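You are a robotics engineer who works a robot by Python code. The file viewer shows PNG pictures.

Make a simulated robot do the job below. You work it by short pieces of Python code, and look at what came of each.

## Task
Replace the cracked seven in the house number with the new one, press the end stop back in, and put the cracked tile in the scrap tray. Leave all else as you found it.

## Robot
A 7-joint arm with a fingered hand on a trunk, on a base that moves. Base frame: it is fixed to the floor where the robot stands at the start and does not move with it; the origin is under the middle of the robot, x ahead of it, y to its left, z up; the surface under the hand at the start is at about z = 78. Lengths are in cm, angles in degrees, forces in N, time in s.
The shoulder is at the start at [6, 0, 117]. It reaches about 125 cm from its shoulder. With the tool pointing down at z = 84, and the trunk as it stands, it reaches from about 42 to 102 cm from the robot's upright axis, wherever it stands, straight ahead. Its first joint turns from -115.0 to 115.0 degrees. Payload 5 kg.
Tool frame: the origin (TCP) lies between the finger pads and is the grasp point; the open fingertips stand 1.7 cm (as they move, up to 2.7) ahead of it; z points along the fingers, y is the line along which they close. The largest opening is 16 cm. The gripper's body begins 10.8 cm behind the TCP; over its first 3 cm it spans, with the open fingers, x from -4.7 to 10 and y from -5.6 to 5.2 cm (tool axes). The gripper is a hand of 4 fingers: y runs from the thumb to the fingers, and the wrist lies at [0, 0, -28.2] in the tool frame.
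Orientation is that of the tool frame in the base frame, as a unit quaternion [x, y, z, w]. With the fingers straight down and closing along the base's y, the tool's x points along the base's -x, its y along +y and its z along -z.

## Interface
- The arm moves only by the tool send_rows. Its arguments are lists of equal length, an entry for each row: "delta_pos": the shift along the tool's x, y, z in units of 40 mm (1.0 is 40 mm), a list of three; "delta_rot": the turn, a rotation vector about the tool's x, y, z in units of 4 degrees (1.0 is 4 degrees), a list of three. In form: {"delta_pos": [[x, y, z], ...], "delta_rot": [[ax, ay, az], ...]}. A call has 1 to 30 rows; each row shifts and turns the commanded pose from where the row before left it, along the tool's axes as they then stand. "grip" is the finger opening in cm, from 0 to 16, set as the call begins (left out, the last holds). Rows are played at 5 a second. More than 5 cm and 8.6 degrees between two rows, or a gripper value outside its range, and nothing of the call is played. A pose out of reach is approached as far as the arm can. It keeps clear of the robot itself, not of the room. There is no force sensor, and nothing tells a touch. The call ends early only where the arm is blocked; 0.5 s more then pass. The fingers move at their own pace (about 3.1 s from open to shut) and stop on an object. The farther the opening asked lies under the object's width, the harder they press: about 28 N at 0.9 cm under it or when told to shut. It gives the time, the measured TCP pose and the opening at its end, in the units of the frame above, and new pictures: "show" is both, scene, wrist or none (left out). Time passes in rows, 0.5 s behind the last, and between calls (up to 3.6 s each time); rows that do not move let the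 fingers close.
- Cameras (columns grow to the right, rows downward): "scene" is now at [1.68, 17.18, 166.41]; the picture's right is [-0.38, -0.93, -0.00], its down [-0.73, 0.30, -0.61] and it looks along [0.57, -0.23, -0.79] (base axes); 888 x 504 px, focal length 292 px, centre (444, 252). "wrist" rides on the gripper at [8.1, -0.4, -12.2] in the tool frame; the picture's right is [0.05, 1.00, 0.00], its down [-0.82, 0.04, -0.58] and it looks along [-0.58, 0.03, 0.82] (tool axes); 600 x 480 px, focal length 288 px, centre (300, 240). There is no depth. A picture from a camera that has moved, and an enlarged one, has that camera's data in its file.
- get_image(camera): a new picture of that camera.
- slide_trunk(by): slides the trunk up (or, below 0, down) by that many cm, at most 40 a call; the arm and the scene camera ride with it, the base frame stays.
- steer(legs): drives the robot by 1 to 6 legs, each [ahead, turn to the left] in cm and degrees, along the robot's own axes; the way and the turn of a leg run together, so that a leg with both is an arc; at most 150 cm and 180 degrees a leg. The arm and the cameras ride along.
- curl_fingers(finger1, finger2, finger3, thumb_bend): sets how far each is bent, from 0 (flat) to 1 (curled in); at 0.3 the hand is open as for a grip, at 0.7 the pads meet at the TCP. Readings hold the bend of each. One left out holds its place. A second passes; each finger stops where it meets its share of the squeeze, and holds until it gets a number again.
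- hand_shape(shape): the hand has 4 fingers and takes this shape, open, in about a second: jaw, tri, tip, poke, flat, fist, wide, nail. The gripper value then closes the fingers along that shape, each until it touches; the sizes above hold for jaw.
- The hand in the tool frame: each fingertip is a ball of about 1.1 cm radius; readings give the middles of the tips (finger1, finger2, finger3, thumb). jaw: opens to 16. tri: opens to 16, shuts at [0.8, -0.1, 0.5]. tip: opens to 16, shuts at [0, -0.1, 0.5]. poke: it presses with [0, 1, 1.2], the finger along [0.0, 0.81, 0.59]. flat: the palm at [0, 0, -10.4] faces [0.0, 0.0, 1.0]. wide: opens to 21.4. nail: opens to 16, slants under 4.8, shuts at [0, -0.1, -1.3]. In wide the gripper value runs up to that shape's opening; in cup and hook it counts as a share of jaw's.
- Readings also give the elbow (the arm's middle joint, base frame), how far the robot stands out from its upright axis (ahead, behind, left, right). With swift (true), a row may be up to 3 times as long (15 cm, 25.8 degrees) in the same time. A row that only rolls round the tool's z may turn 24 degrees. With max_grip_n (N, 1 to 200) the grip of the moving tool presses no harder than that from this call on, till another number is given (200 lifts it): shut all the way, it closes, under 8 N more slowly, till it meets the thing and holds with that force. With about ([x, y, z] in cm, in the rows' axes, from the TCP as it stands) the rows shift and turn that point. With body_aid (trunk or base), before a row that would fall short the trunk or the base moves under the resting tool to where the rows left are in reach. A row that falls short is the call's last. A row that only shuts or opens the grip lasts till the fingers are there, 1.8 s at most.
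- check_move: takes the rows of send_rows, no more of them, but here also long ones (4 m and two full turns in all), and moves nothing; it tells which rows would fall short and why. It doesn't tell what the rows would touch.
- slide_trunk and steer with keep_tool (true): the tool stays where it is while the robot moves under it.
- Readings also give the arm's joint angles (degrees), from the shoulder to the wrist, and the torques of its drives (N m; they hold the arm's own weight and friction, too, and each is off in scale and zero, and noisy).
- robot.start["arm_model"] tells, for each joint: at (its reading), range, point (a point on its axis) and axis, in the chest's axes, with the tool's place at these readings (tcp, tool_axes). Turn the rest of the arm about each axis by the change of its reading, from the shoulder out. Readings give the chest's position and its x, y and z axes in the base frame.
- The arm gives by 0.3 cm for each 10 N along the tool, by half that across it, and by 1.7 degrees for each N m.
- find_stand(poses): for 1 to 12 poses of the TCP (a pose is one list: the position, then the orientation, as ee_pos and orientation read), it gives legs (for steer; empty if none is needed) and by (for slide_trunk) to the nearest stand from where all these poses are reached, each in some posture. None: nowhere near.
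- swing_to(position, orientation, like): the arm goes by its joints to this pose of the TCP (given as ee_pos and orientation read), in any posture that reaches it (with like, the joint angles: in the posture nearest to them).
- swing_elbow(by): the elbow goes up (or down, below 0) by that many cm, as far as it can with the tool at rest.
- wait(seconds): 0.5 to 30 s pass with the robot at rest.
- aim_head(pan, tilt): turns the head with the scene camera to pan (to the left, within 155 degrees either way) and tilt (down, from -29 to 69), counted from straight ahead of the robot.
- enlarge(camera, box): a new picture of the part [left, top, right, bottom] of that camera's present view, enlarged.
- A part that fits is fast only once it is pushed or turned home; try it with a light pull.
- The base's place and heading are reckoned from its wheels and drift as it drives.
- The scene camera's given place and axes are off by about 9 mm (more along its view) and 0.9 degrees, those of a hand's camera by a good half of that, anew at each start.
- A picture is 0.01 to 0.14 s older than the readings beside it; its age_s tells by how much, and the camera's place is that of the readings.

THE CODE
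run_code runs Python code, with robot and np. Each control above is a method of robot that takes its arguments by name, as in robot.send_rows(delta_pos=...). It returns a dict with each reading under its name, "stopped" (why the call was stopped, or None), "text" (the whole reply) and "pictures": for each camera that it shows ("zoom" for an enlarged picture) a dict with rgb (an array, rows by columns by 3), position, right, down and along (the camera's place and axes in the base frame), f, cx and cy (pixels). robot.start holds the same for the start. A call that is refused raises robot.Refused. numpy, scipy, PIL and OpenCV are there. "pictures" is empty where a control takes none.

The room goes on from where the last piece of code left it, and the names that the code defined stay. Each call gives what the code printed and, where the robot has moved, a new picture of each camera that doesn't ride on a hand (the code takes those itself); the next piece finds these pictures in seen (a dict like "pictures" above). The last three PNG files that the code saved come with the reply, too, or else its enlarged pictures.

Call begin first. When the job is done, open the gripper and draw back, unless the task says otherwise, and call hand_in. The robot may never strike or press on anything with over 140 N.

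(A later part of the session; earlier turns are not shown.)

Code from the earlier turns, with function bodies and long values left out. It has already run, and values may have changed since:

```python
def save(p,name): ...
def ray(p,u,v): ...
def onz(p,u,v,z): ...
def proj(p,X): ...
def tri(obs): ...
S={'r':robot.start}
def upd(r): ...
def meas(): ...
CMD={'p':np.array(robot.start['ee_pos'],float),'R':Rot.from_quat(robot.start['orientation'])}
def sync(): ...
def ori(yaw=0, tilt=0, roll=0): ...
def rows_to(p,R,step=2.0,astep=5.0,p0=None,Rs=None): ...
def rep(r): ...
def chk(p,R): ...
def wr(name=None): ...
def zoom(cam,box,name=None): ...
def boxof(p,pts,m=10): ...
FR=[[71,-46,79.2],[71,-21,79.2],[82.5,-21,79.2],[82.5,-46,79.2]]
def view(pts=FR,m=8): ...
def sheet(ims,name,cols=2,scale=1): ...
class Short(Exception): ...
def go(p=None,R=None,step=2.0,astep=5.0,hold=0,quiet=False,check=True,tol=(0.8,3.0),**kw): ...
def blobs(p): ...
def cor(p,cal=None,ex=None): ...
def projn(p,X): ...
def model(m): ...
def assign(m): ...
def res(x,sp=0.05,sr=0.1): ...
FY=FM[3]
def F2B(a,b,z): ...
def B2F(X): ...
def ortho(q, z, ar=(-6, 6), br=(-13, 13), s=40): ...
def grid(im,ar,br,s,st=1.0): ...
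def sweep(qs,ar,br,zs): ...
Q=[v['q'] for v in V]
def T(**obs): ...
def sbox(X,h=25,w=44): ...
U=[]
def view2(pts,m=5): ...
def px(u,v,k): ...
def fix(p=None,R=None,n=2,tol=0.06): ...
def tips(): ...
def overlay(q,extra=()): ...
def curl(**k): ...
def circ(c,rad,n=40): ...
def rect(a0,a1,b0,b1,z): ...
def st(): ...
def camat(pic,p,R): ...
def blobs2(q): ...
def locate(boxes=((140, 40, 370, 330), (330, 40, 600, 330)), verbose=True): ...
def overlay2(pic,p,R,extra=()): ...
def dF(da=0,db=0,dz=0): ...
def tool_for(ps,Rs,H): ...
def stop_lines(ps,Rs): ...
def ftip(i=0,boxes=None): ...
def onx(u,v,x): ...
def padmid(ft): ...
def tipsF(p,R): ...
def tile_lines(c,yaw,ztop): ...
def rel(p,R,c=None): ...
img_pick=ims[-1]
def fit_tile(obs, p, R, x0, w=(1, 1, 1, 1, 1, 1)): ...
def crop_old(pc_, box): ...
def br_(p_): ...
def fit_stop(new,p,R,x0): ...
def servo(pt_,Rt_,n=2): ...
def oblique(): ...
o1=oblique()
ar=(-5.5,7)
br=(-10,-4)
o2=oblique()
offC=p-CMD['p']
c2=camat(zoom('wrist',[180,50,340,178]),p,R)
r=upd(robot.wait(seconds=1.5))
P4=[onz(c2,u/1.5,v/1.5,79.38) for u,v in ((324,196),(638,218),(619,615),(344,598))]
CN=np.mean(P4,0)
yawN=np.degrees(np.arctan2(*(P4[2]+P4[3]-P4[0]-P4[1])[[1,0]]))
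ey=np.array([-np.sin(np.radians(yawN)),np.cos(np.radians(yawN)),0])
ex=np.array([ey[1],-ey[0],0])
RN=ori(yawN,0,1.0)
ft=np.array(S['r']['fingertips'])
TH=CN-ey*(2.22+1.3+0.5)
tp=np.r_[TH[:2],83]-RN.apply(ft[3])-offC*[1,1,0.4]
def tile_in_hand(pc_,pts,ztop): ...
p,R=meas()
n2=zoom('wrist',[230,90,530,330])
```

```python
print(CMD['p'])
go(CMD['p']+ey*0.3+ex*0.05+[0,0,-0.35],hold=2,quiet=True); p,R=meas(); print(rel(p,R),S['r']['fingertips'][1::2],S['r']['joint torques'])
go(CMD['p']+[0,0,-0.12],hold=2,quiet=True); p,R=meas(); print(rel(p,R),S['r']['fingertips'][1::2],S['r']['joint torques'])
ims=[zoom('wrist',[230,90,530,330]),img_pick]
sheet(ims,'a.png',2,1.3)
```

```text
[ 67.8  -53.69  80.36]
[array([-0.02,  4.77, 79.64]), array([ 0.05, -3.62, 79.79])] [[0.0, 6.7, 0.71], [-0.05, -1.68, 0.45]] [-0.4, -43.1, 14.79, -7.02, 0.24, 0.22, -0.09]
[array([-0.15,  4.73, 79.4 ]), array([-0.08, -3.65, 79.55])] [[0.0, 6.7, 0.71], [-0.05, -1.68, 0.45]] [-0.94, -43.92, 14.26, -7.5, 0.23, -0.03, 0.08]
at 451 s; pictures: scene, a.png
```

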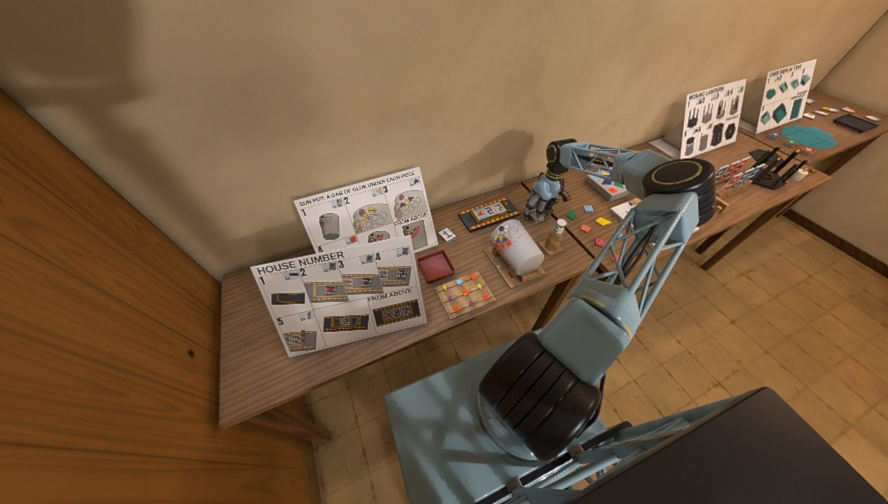

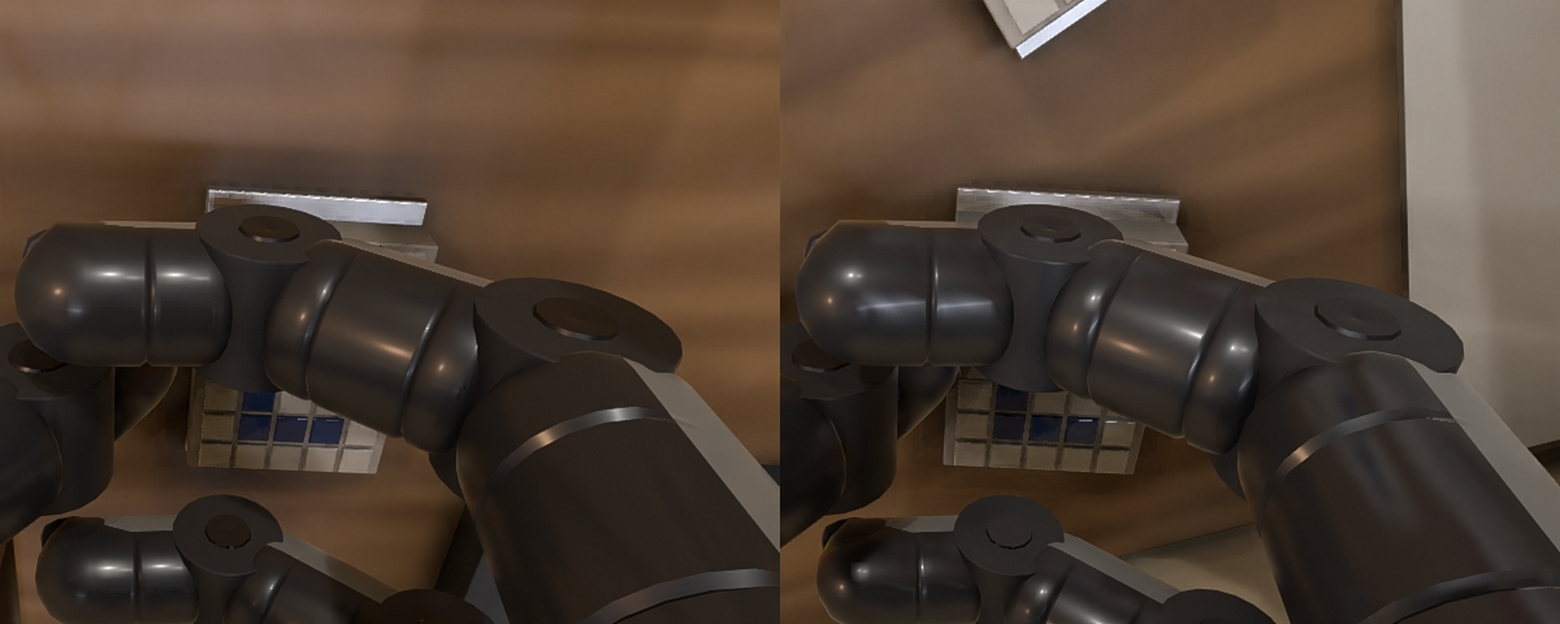

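```python
go(CMD['p']+ey*0.15,hold=1,quiet=True)
curl(finger2=0.56)
for i in range(2): r=upd(robot.wait(seconds=1)); print(r['fingertips'][1::2],r['bend'])
ims=[zoom('wrist',[230,90,530,330])]; ZPICK=CMD['p'][2]
go(CMD['p']+[0,0,1.0],step=0.2,hold=1,quiet=True); go(CMD['p']+[0,0,3.0],step=0.6,hold=1,quiet=True); print(S['r']['fingertips'][1::2]); ims.append(zoom('wrist',[230,90,530,330]))
sheet(ims,'a.png',2,1.3)
zoom('scene',sbox([68,-52,82],20,35),'b.png')
```

```text
2.86 [0.88, 0.53, 0.88, 0.68] [[3.02, -2.02, -2.58], [0.08, 4.49, 0.62], [-3.02, -2.02, -2.58], [0.01, -1.81, 0.56]]
[[0.08, 4.49, 0.62], [0.05, -1.69, 0.37]] [0.88, 0.52, 0.88, 0.67]
[[0.08, 4.49, 0.62], [0.05, -1.69, 0.37]] [0.88, 0.52, 0.88, 0.67]
[[0.08, 4.49, 0.62], [0.05, -1.69, 0.37]]
at 458 s; pictures: scene, a.png, b.png
```

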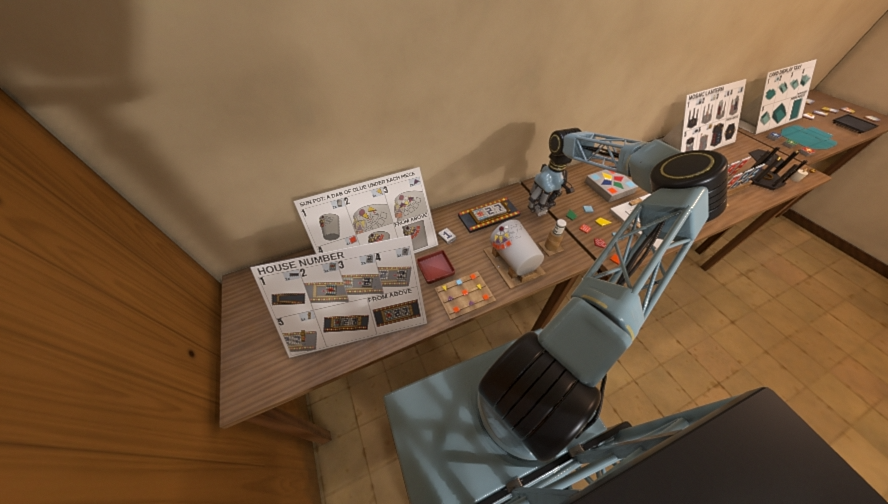

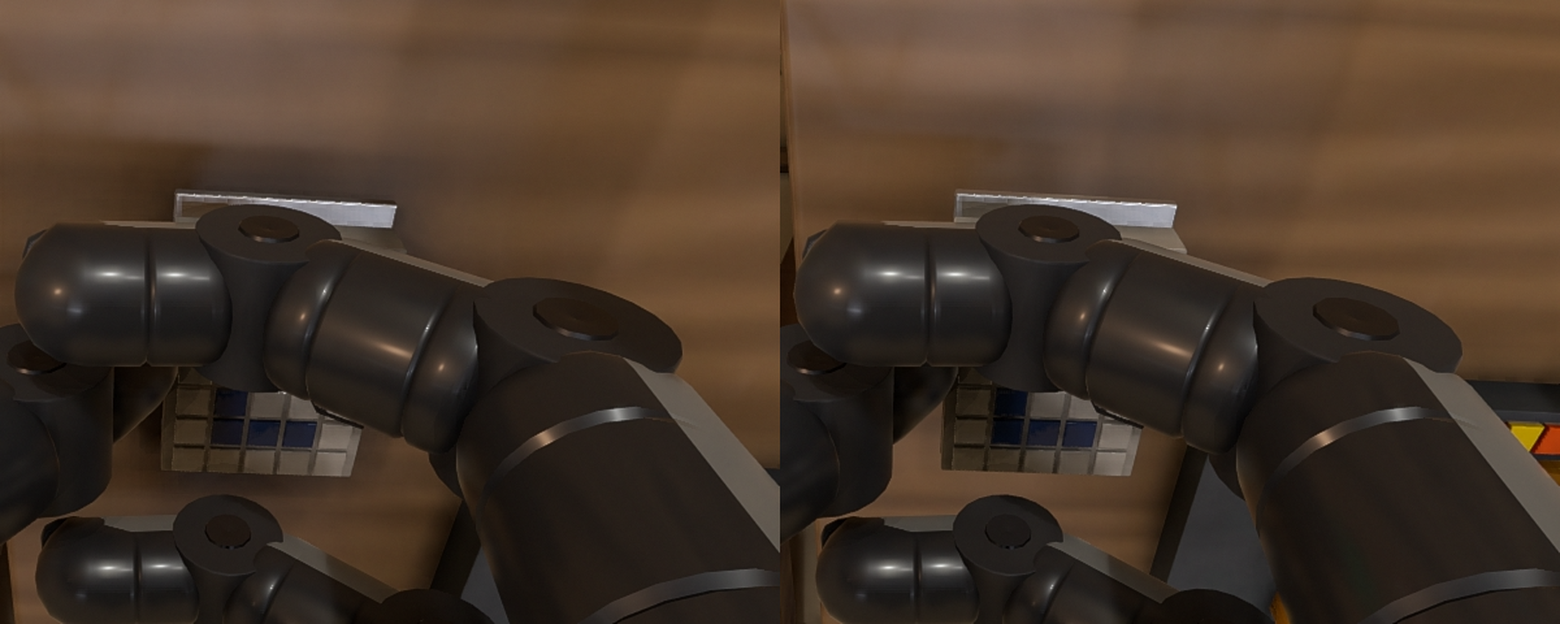

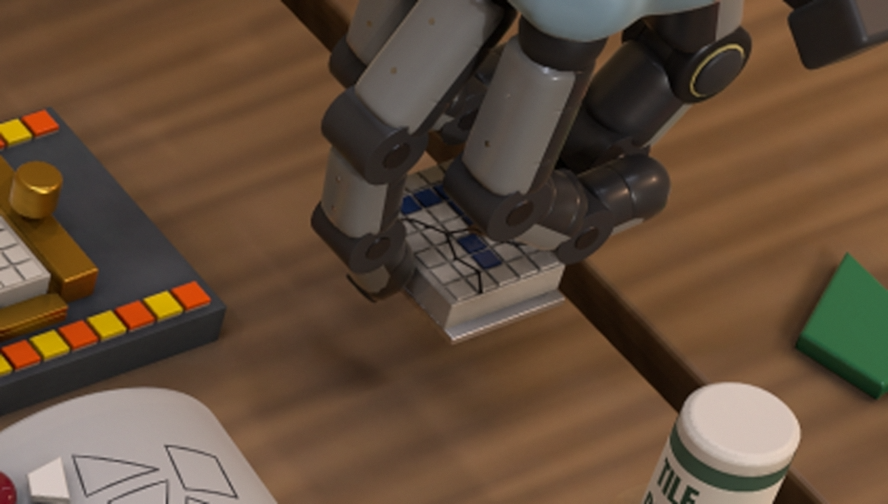

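```python
go([70,-50,89],step=1.2,quiet=True)
go([70,-22,89],ori(10,0,1),step=1.6,astep=3,quiet=True)
go([63.5,-10,90],ori(45,0,1),step=1.2,astep=3,hold=2)
print(S['r']['fingertips'][1::2],S['r']['elbow'],S['r']['joint angles'])
p,R=meas(); t1=camat(wr('a.png'),p,R)
zoom('scene',sbox([59,-3,82],34,60),'b.png')
```

```text
t 466.5 pos [ 63.63 -10.16  89.94] err [ 0.13 -0.16 -0.06] rerr [-0.42  0.4  -0.07] open 2.8 stop None
[[0.06, 4.64, 0.7], [0.05, -1.69, 0.37]] [32.09, -36.94, 138.05] [60.2, 63.7, 70.8, 115.0, -70.8, 63.4, -89.5]
at 467 s; pictures: scene, a.png, b.png
```

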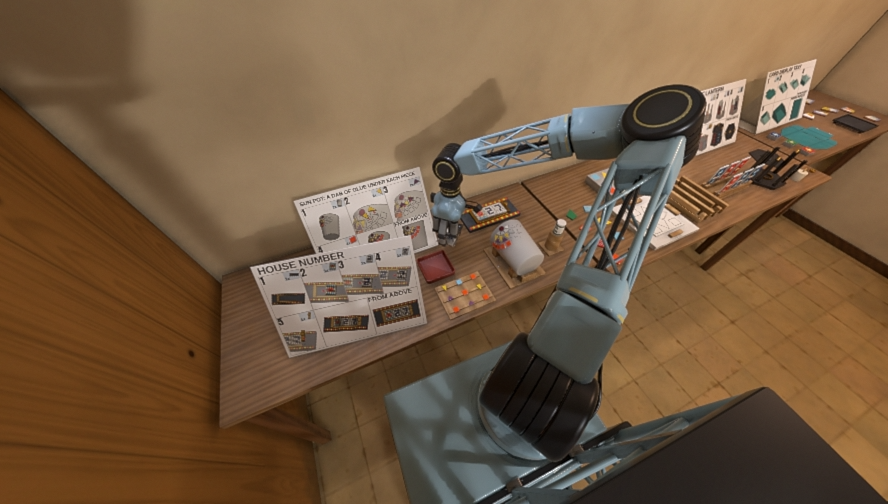

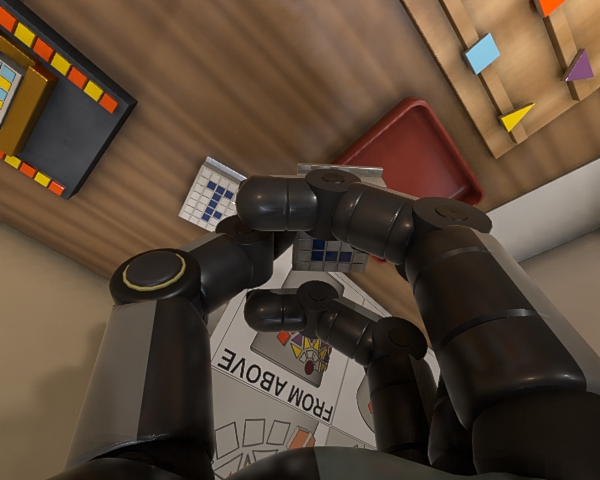

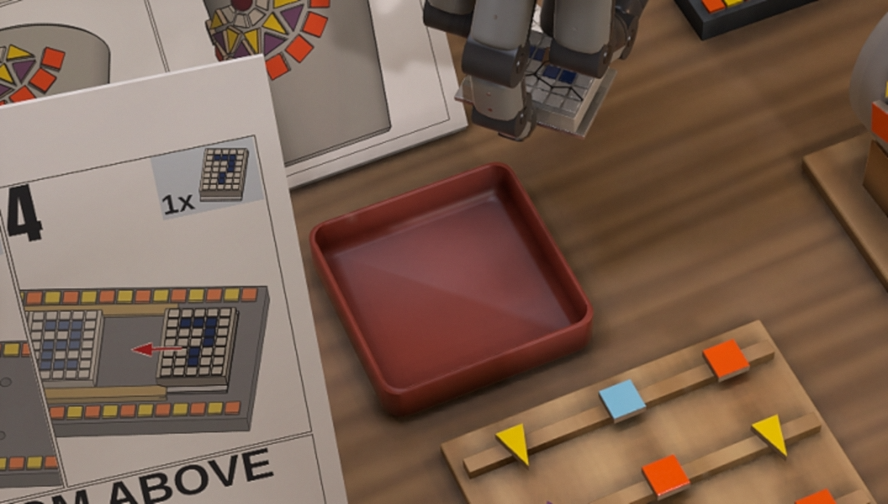

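```python
E=[onz(t1,u,v,80.0) for u,v in ((336,161),(404,100),(426,102),(483,190))]; print(E)
print('card base',onz(t1,488,207,78.1),onz(t1,599,156,78.1))
sZ=zoom('scene',sbox([59,-3,82],34,60))
SC=[onz(sZ,u,v,80.0) for u,v in ((306,228),(506,158),(599,322),(385,402))]; print(SC,np.mean(SC,0))
print('card top corner',tri([(sZ,264,55),(U[1]['w'],557,228)]))
```

```text
[array([61.32, -8.85, 80.  ]), array([54.98, -9.13, 80.  ]), array([53.86, -7.96, 80.  ]), array([53.49,  1.55, 80.  ])]
card base [53.4   5.16 78.1 ] [44.25  6.71 78.1 ]
[array([64.71,  2.46, 80.  ]), array([65.07, -8.41, 80.  ]), array([54.07, -8.76, 80.  ]), array([53.72,  2.32, 80.  ])] [59.39 -3.1  80.  ]
card top corner (array([55.21, -0.95, 96.66]), [[164.5, 79.7], [-33.5, 80.1]])
at 467 s; pictures: 1195_zoom.png
```

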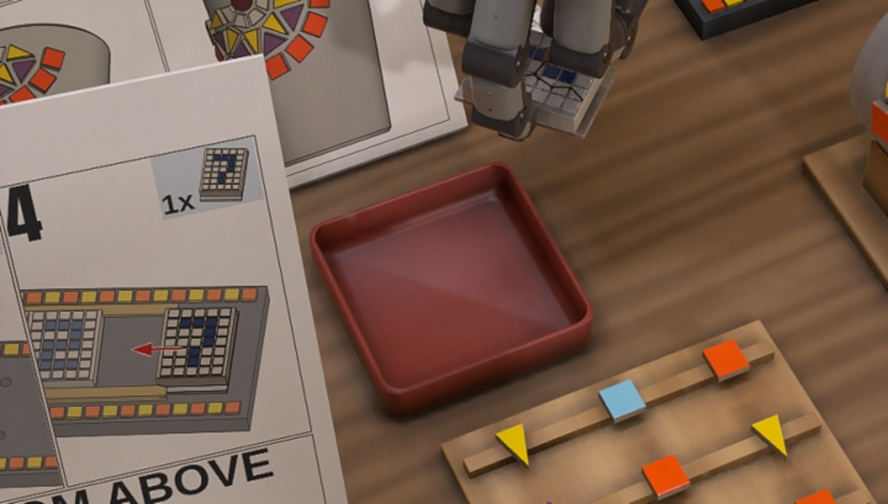

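```python
print('card top',onz(sZ,264,55,104.7))
RT=ori(47,0,1); TC=np.array([59.3,-3.3,0])
tp=TC-RT.apply([0,1.75,0])*[1,1,0]-[0.15,-0.15,0]
go([63,-9,87],RT,step=1,quiet=True)
go(np.r_[tp[:2],86],RT,step=1,quiet=True); go(np.r_[tp[:2],82.6],RT,step=0.7,hold=2)
print(S['r']['fingertips'][1::2])
wr('a.png'); zoom('scene',sbox([59,-3,82],34,60),'b.png')
```

```text
card top [ 55.01   5.51 104.7 ]
t 471.0 pos [60.67 -4.42 82.49] err [ 0.24 -0.08 -0.11] rerr [ 0.23  0.04 -0.23] open 2.8 stop None
[[0.06, 4.64, 0.7], [0.05, -1.69, 0.37]]
at 471 s; pictures: scene, a.png, b.png
```

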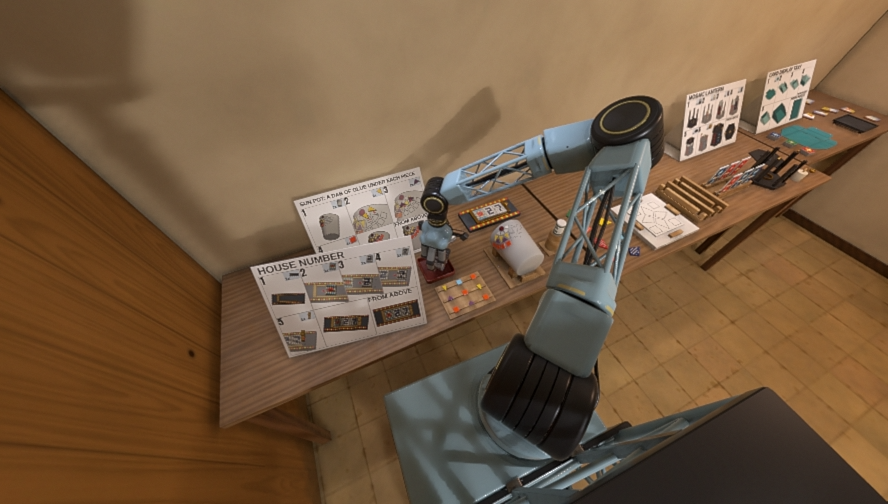

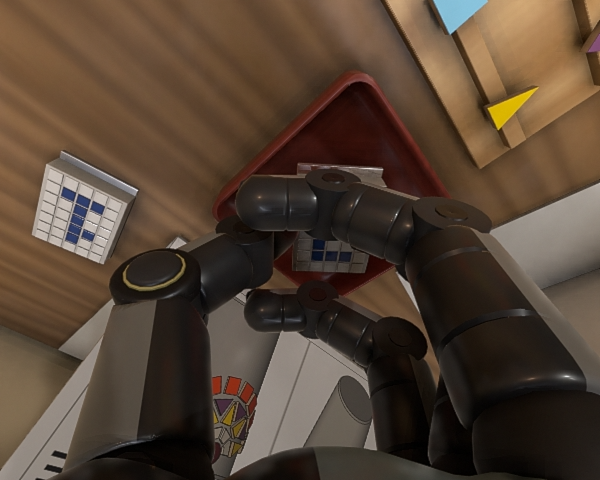

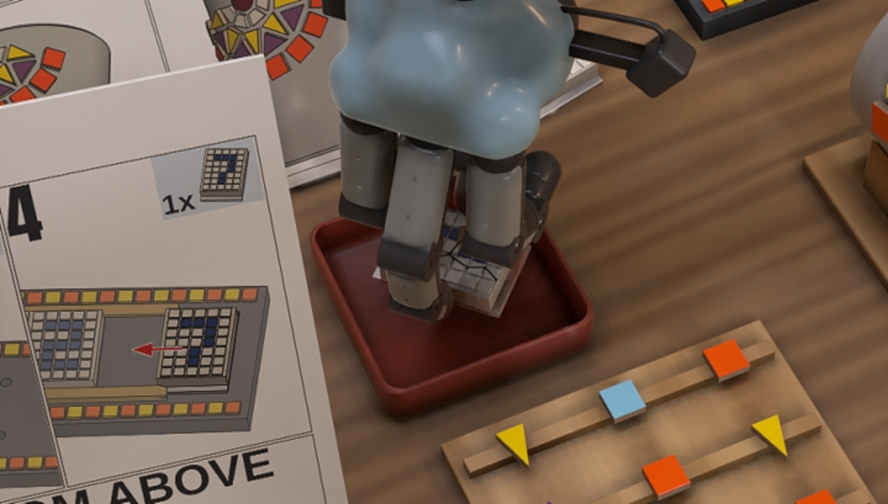

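```python
go(np.r_[tp[:2],81.1],step=0.5,hold=2,quiet=True); 
tqs=[S['r']['joint torques'][1]]; errs=[meas()[0][2]-CMD['p'][2]]; ft0=np.array(S['r']['fingertips'])
print(tqs,errs)
for z in (80.85,80.65,80.5,80.35,80.2,80.05):
    go(np.r_[tp[:2],z],hold=2,quiet=True); e=meas()[0][2]-z; tq=S['r']['joint torques'][1]
    dft=np.abs(np.array(S['r']['fingertips'])-ft0).max()
    print(z,round(e,2),S['r']['joint torques'][1:5],round(dft,2))
    if (tq-np.mean(tqs)>2.2 and e-np.mean(errs)>0.08) or dft>0.17: break
    tqs.append(tq); errs.append(e)
wr('a.png'); zoom('scene',sbox([59,-3,82],34,60),'b.png')
```

```text
[-31.63] [np.float64(-0.05999999999998806)]
80.85 -0.11 [-31.53, 14.79, -3.89, 0.08] 0.0
80.65 -0.05 [-31.18, 14.86, -3.98, 0.16] 0.0
80.5 -0.19 [-31.41, 14.99, -4.61, 0.07] 0.0
80.35 0.11 [-29.88, 13.24, -3.05, -0.14] 0.19
at 475 s; pictures: scene, a.png, b.png
```

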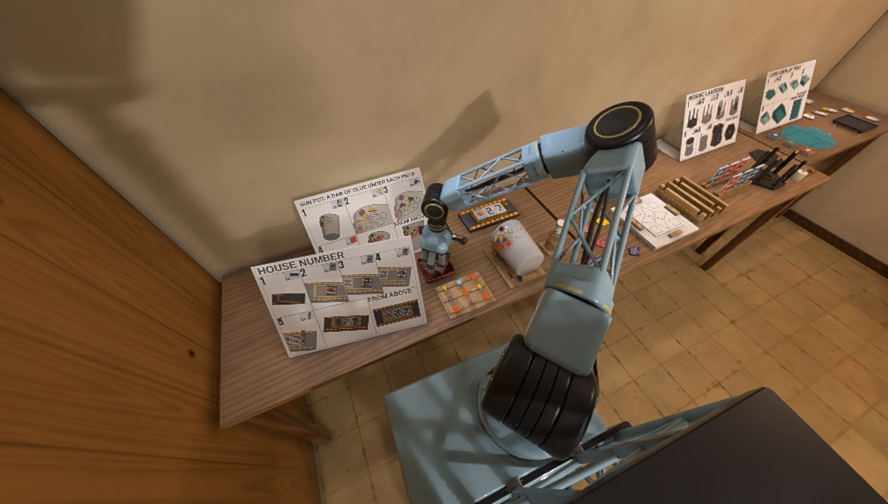

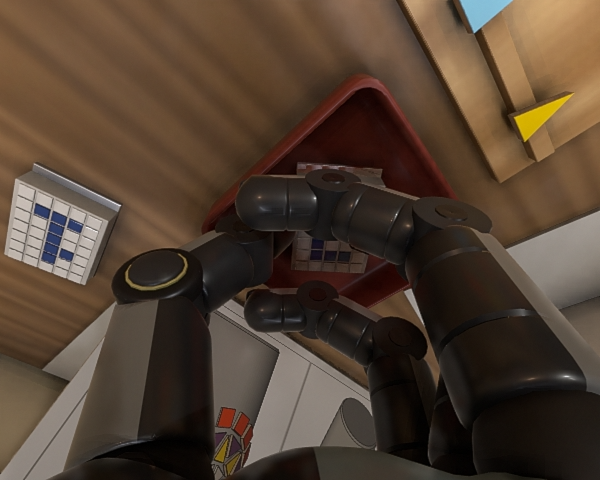

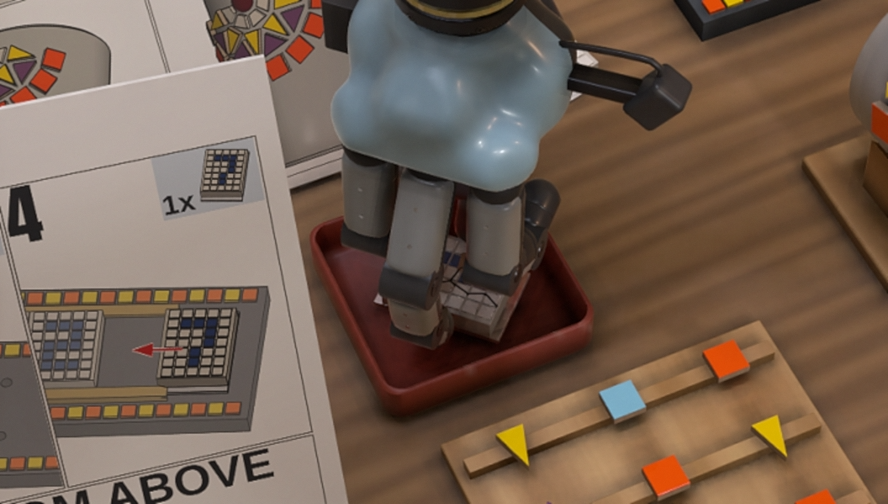

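```python
go(CMD['p']+[0,0,0.08],hold=1,quiet=True)
curl(finger2=0.48); curl(finger2=0.47,thumb_bend=0.65)
go(CMD['p']+[0,0,3],step=0.5,quiet=True); go(CMD['p']+[0,0,4],step=1.2,quiet=True)
go([64,-13,92],step=1.5,quiet=True)
go([67,-24,101],ori(20),step=2,astep=4,quiet=True,max_grip_n=200)
r=upd(robot.hand_shape(shape='jaw')); go(grip=16,hold=10,quiet=True)
go([68,-35,101],ori(0),step=2,astep=4,hold=2)
w=camat(wr(),*meas()); f1_=zoom('wrist',boxof(w,FR,10))
sheet([f1_,w],'a.png',2,1.4)
go([56,-37,103],ori(0),step=2.5,hold=2)
zoom('scene',[410,180,560,290],'b.png')
zoom('scene',[240,130,888,360],'c.png')
print(S['r']['text'])
```

```text
2.81 [0.88, 0.48, 0.88, 0.68] [[3.02, -2.02, -2.58], [0.04, 5.34, 0.7], [-3.02, -2.02, -2.58], [0.02, -1.63, 0.42]]
2.83 [0.88, 0.47, 0.88, 0.65] [[3.02, -2.02, -2.58], [-0.01, 5.57, 0.72], [-3.02, -2.02, -2.58], [0.05, -2.22, 0.34]]
t 490.3 pos [ 68.05 -34.76 100.94] err [ 0.05  0.24 -0.06] rerr [-0.11  0.11  0.23] open 15.97 stop None
t 491.9 pos [ 56.18 -36.86 102.99] err [ 0.18  0.14 -0.01] rerr [-0.11  0.11  0.23] open 15.97 stop None
time_s: 491.9
ee_pos: [56.18, -36.86, 102.99]
orientation: [-0.002, 1.0, -0.001, -0.001]
opening: 15.97
shape: jaw
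bend: [0.3, 0.3, 0.3, 0.3]
fingertips: [[3.05, 8.97, 0.59], [0.04, 9.03, 0.78], [-2.97, 8.93, 0.58], [0.03, -9.18, 0.42]]
joint angles: [86.7, 52.6, 74.9, 107.7, -56.4, 67.6, -81.1]
joint torques: [-1.91, -29.34, 14.04, -9.69, 0.24, -0.09, 0.17]
elbow: [12.61, -40.12, 146.44]
joints allow a turn about the tool's z of: [350.0, -100.0]
trunk travel left (down, up): [-52.5, 46.5]
robot x, y, heading: [-0.08, -0.04, 0.1]
stands out: [61.4, 31.0, 35.0, 48.7]
chest position: [0.12, -0.03, 116.95]
chest axes: [[1.0, 0.0001, 0.0001], [-0.0001, 1.0, 0.0], [-0.0001, 0.0, 1.0]]
head pan, tilt: [-22.2, 52.2]
at 492 s; pictures: scene, a.png, b.png, c.png
```

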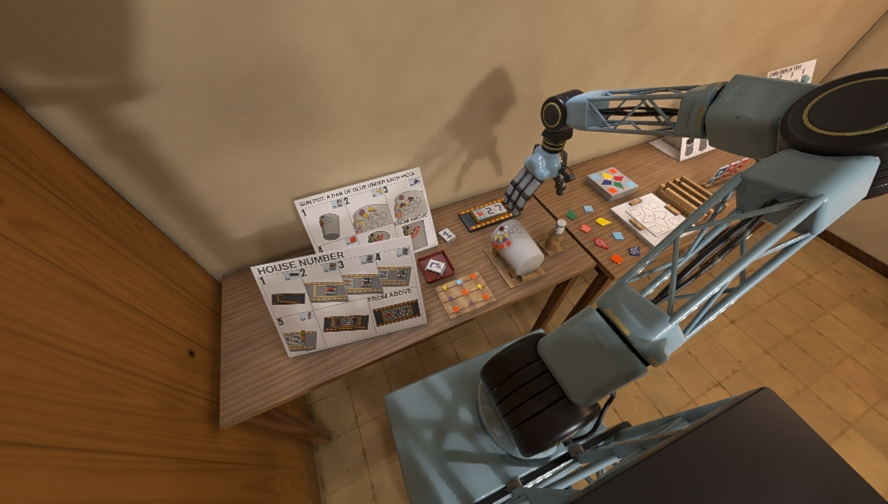

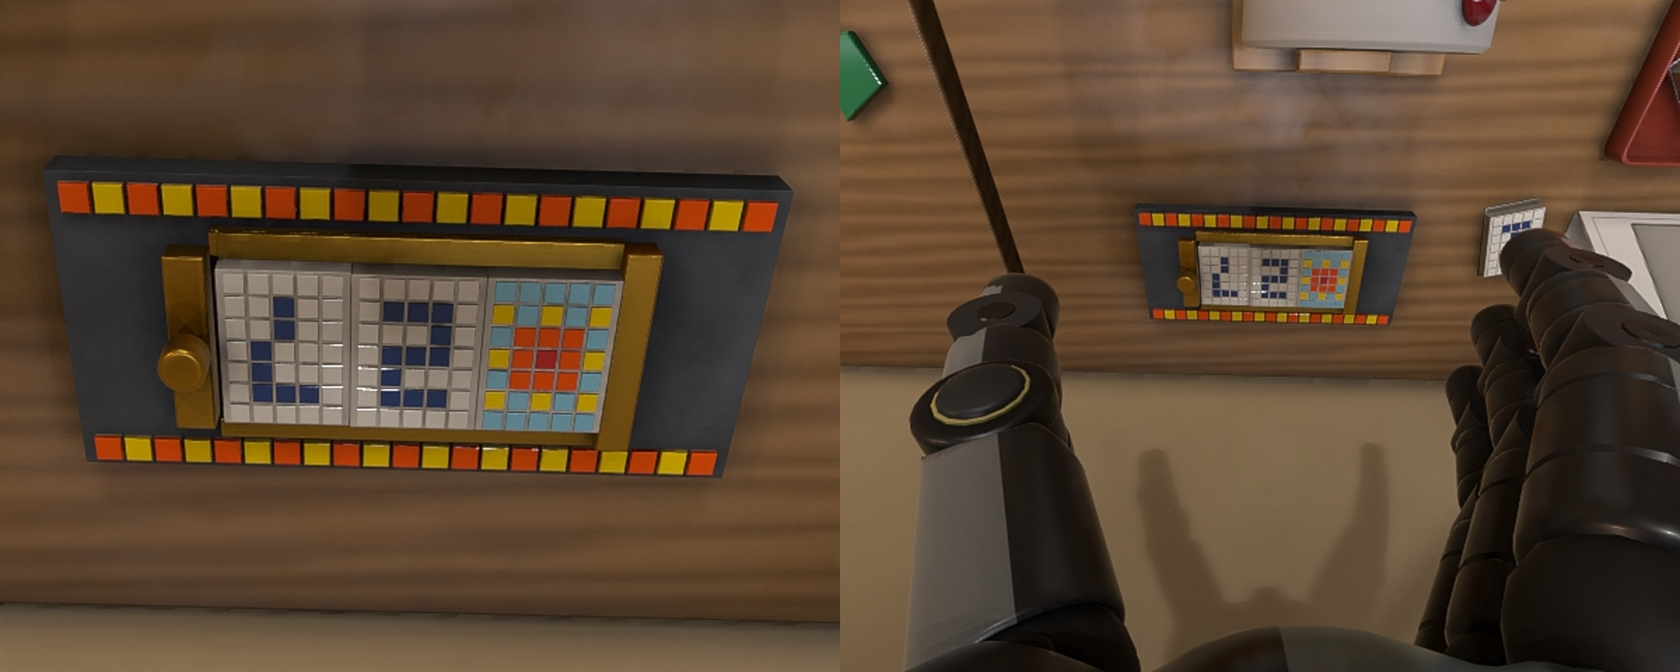

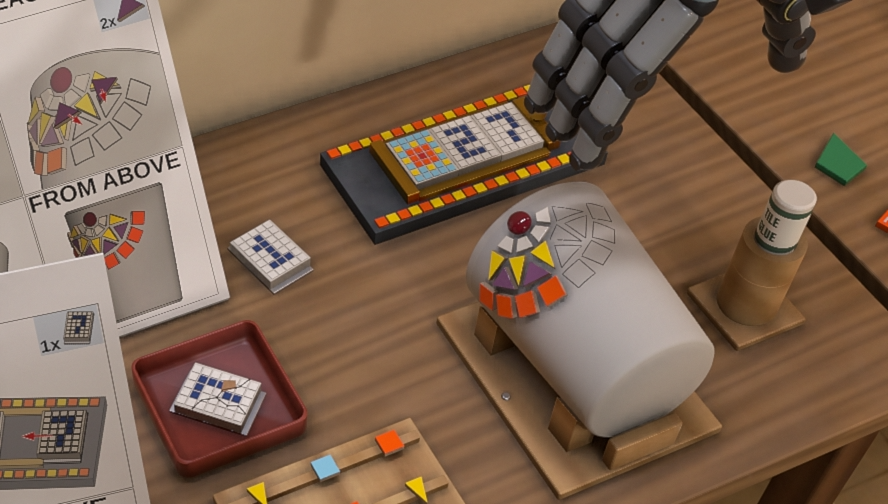

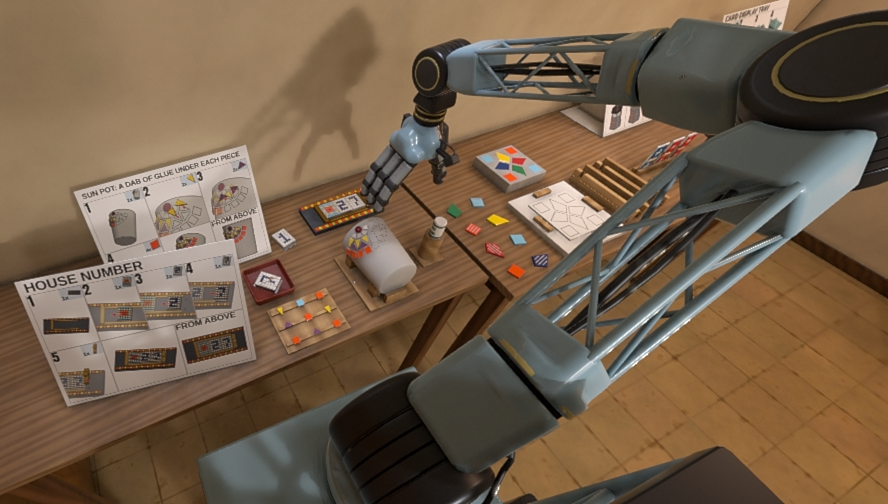

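Request:
hand_in()

```text
Handed in.
```

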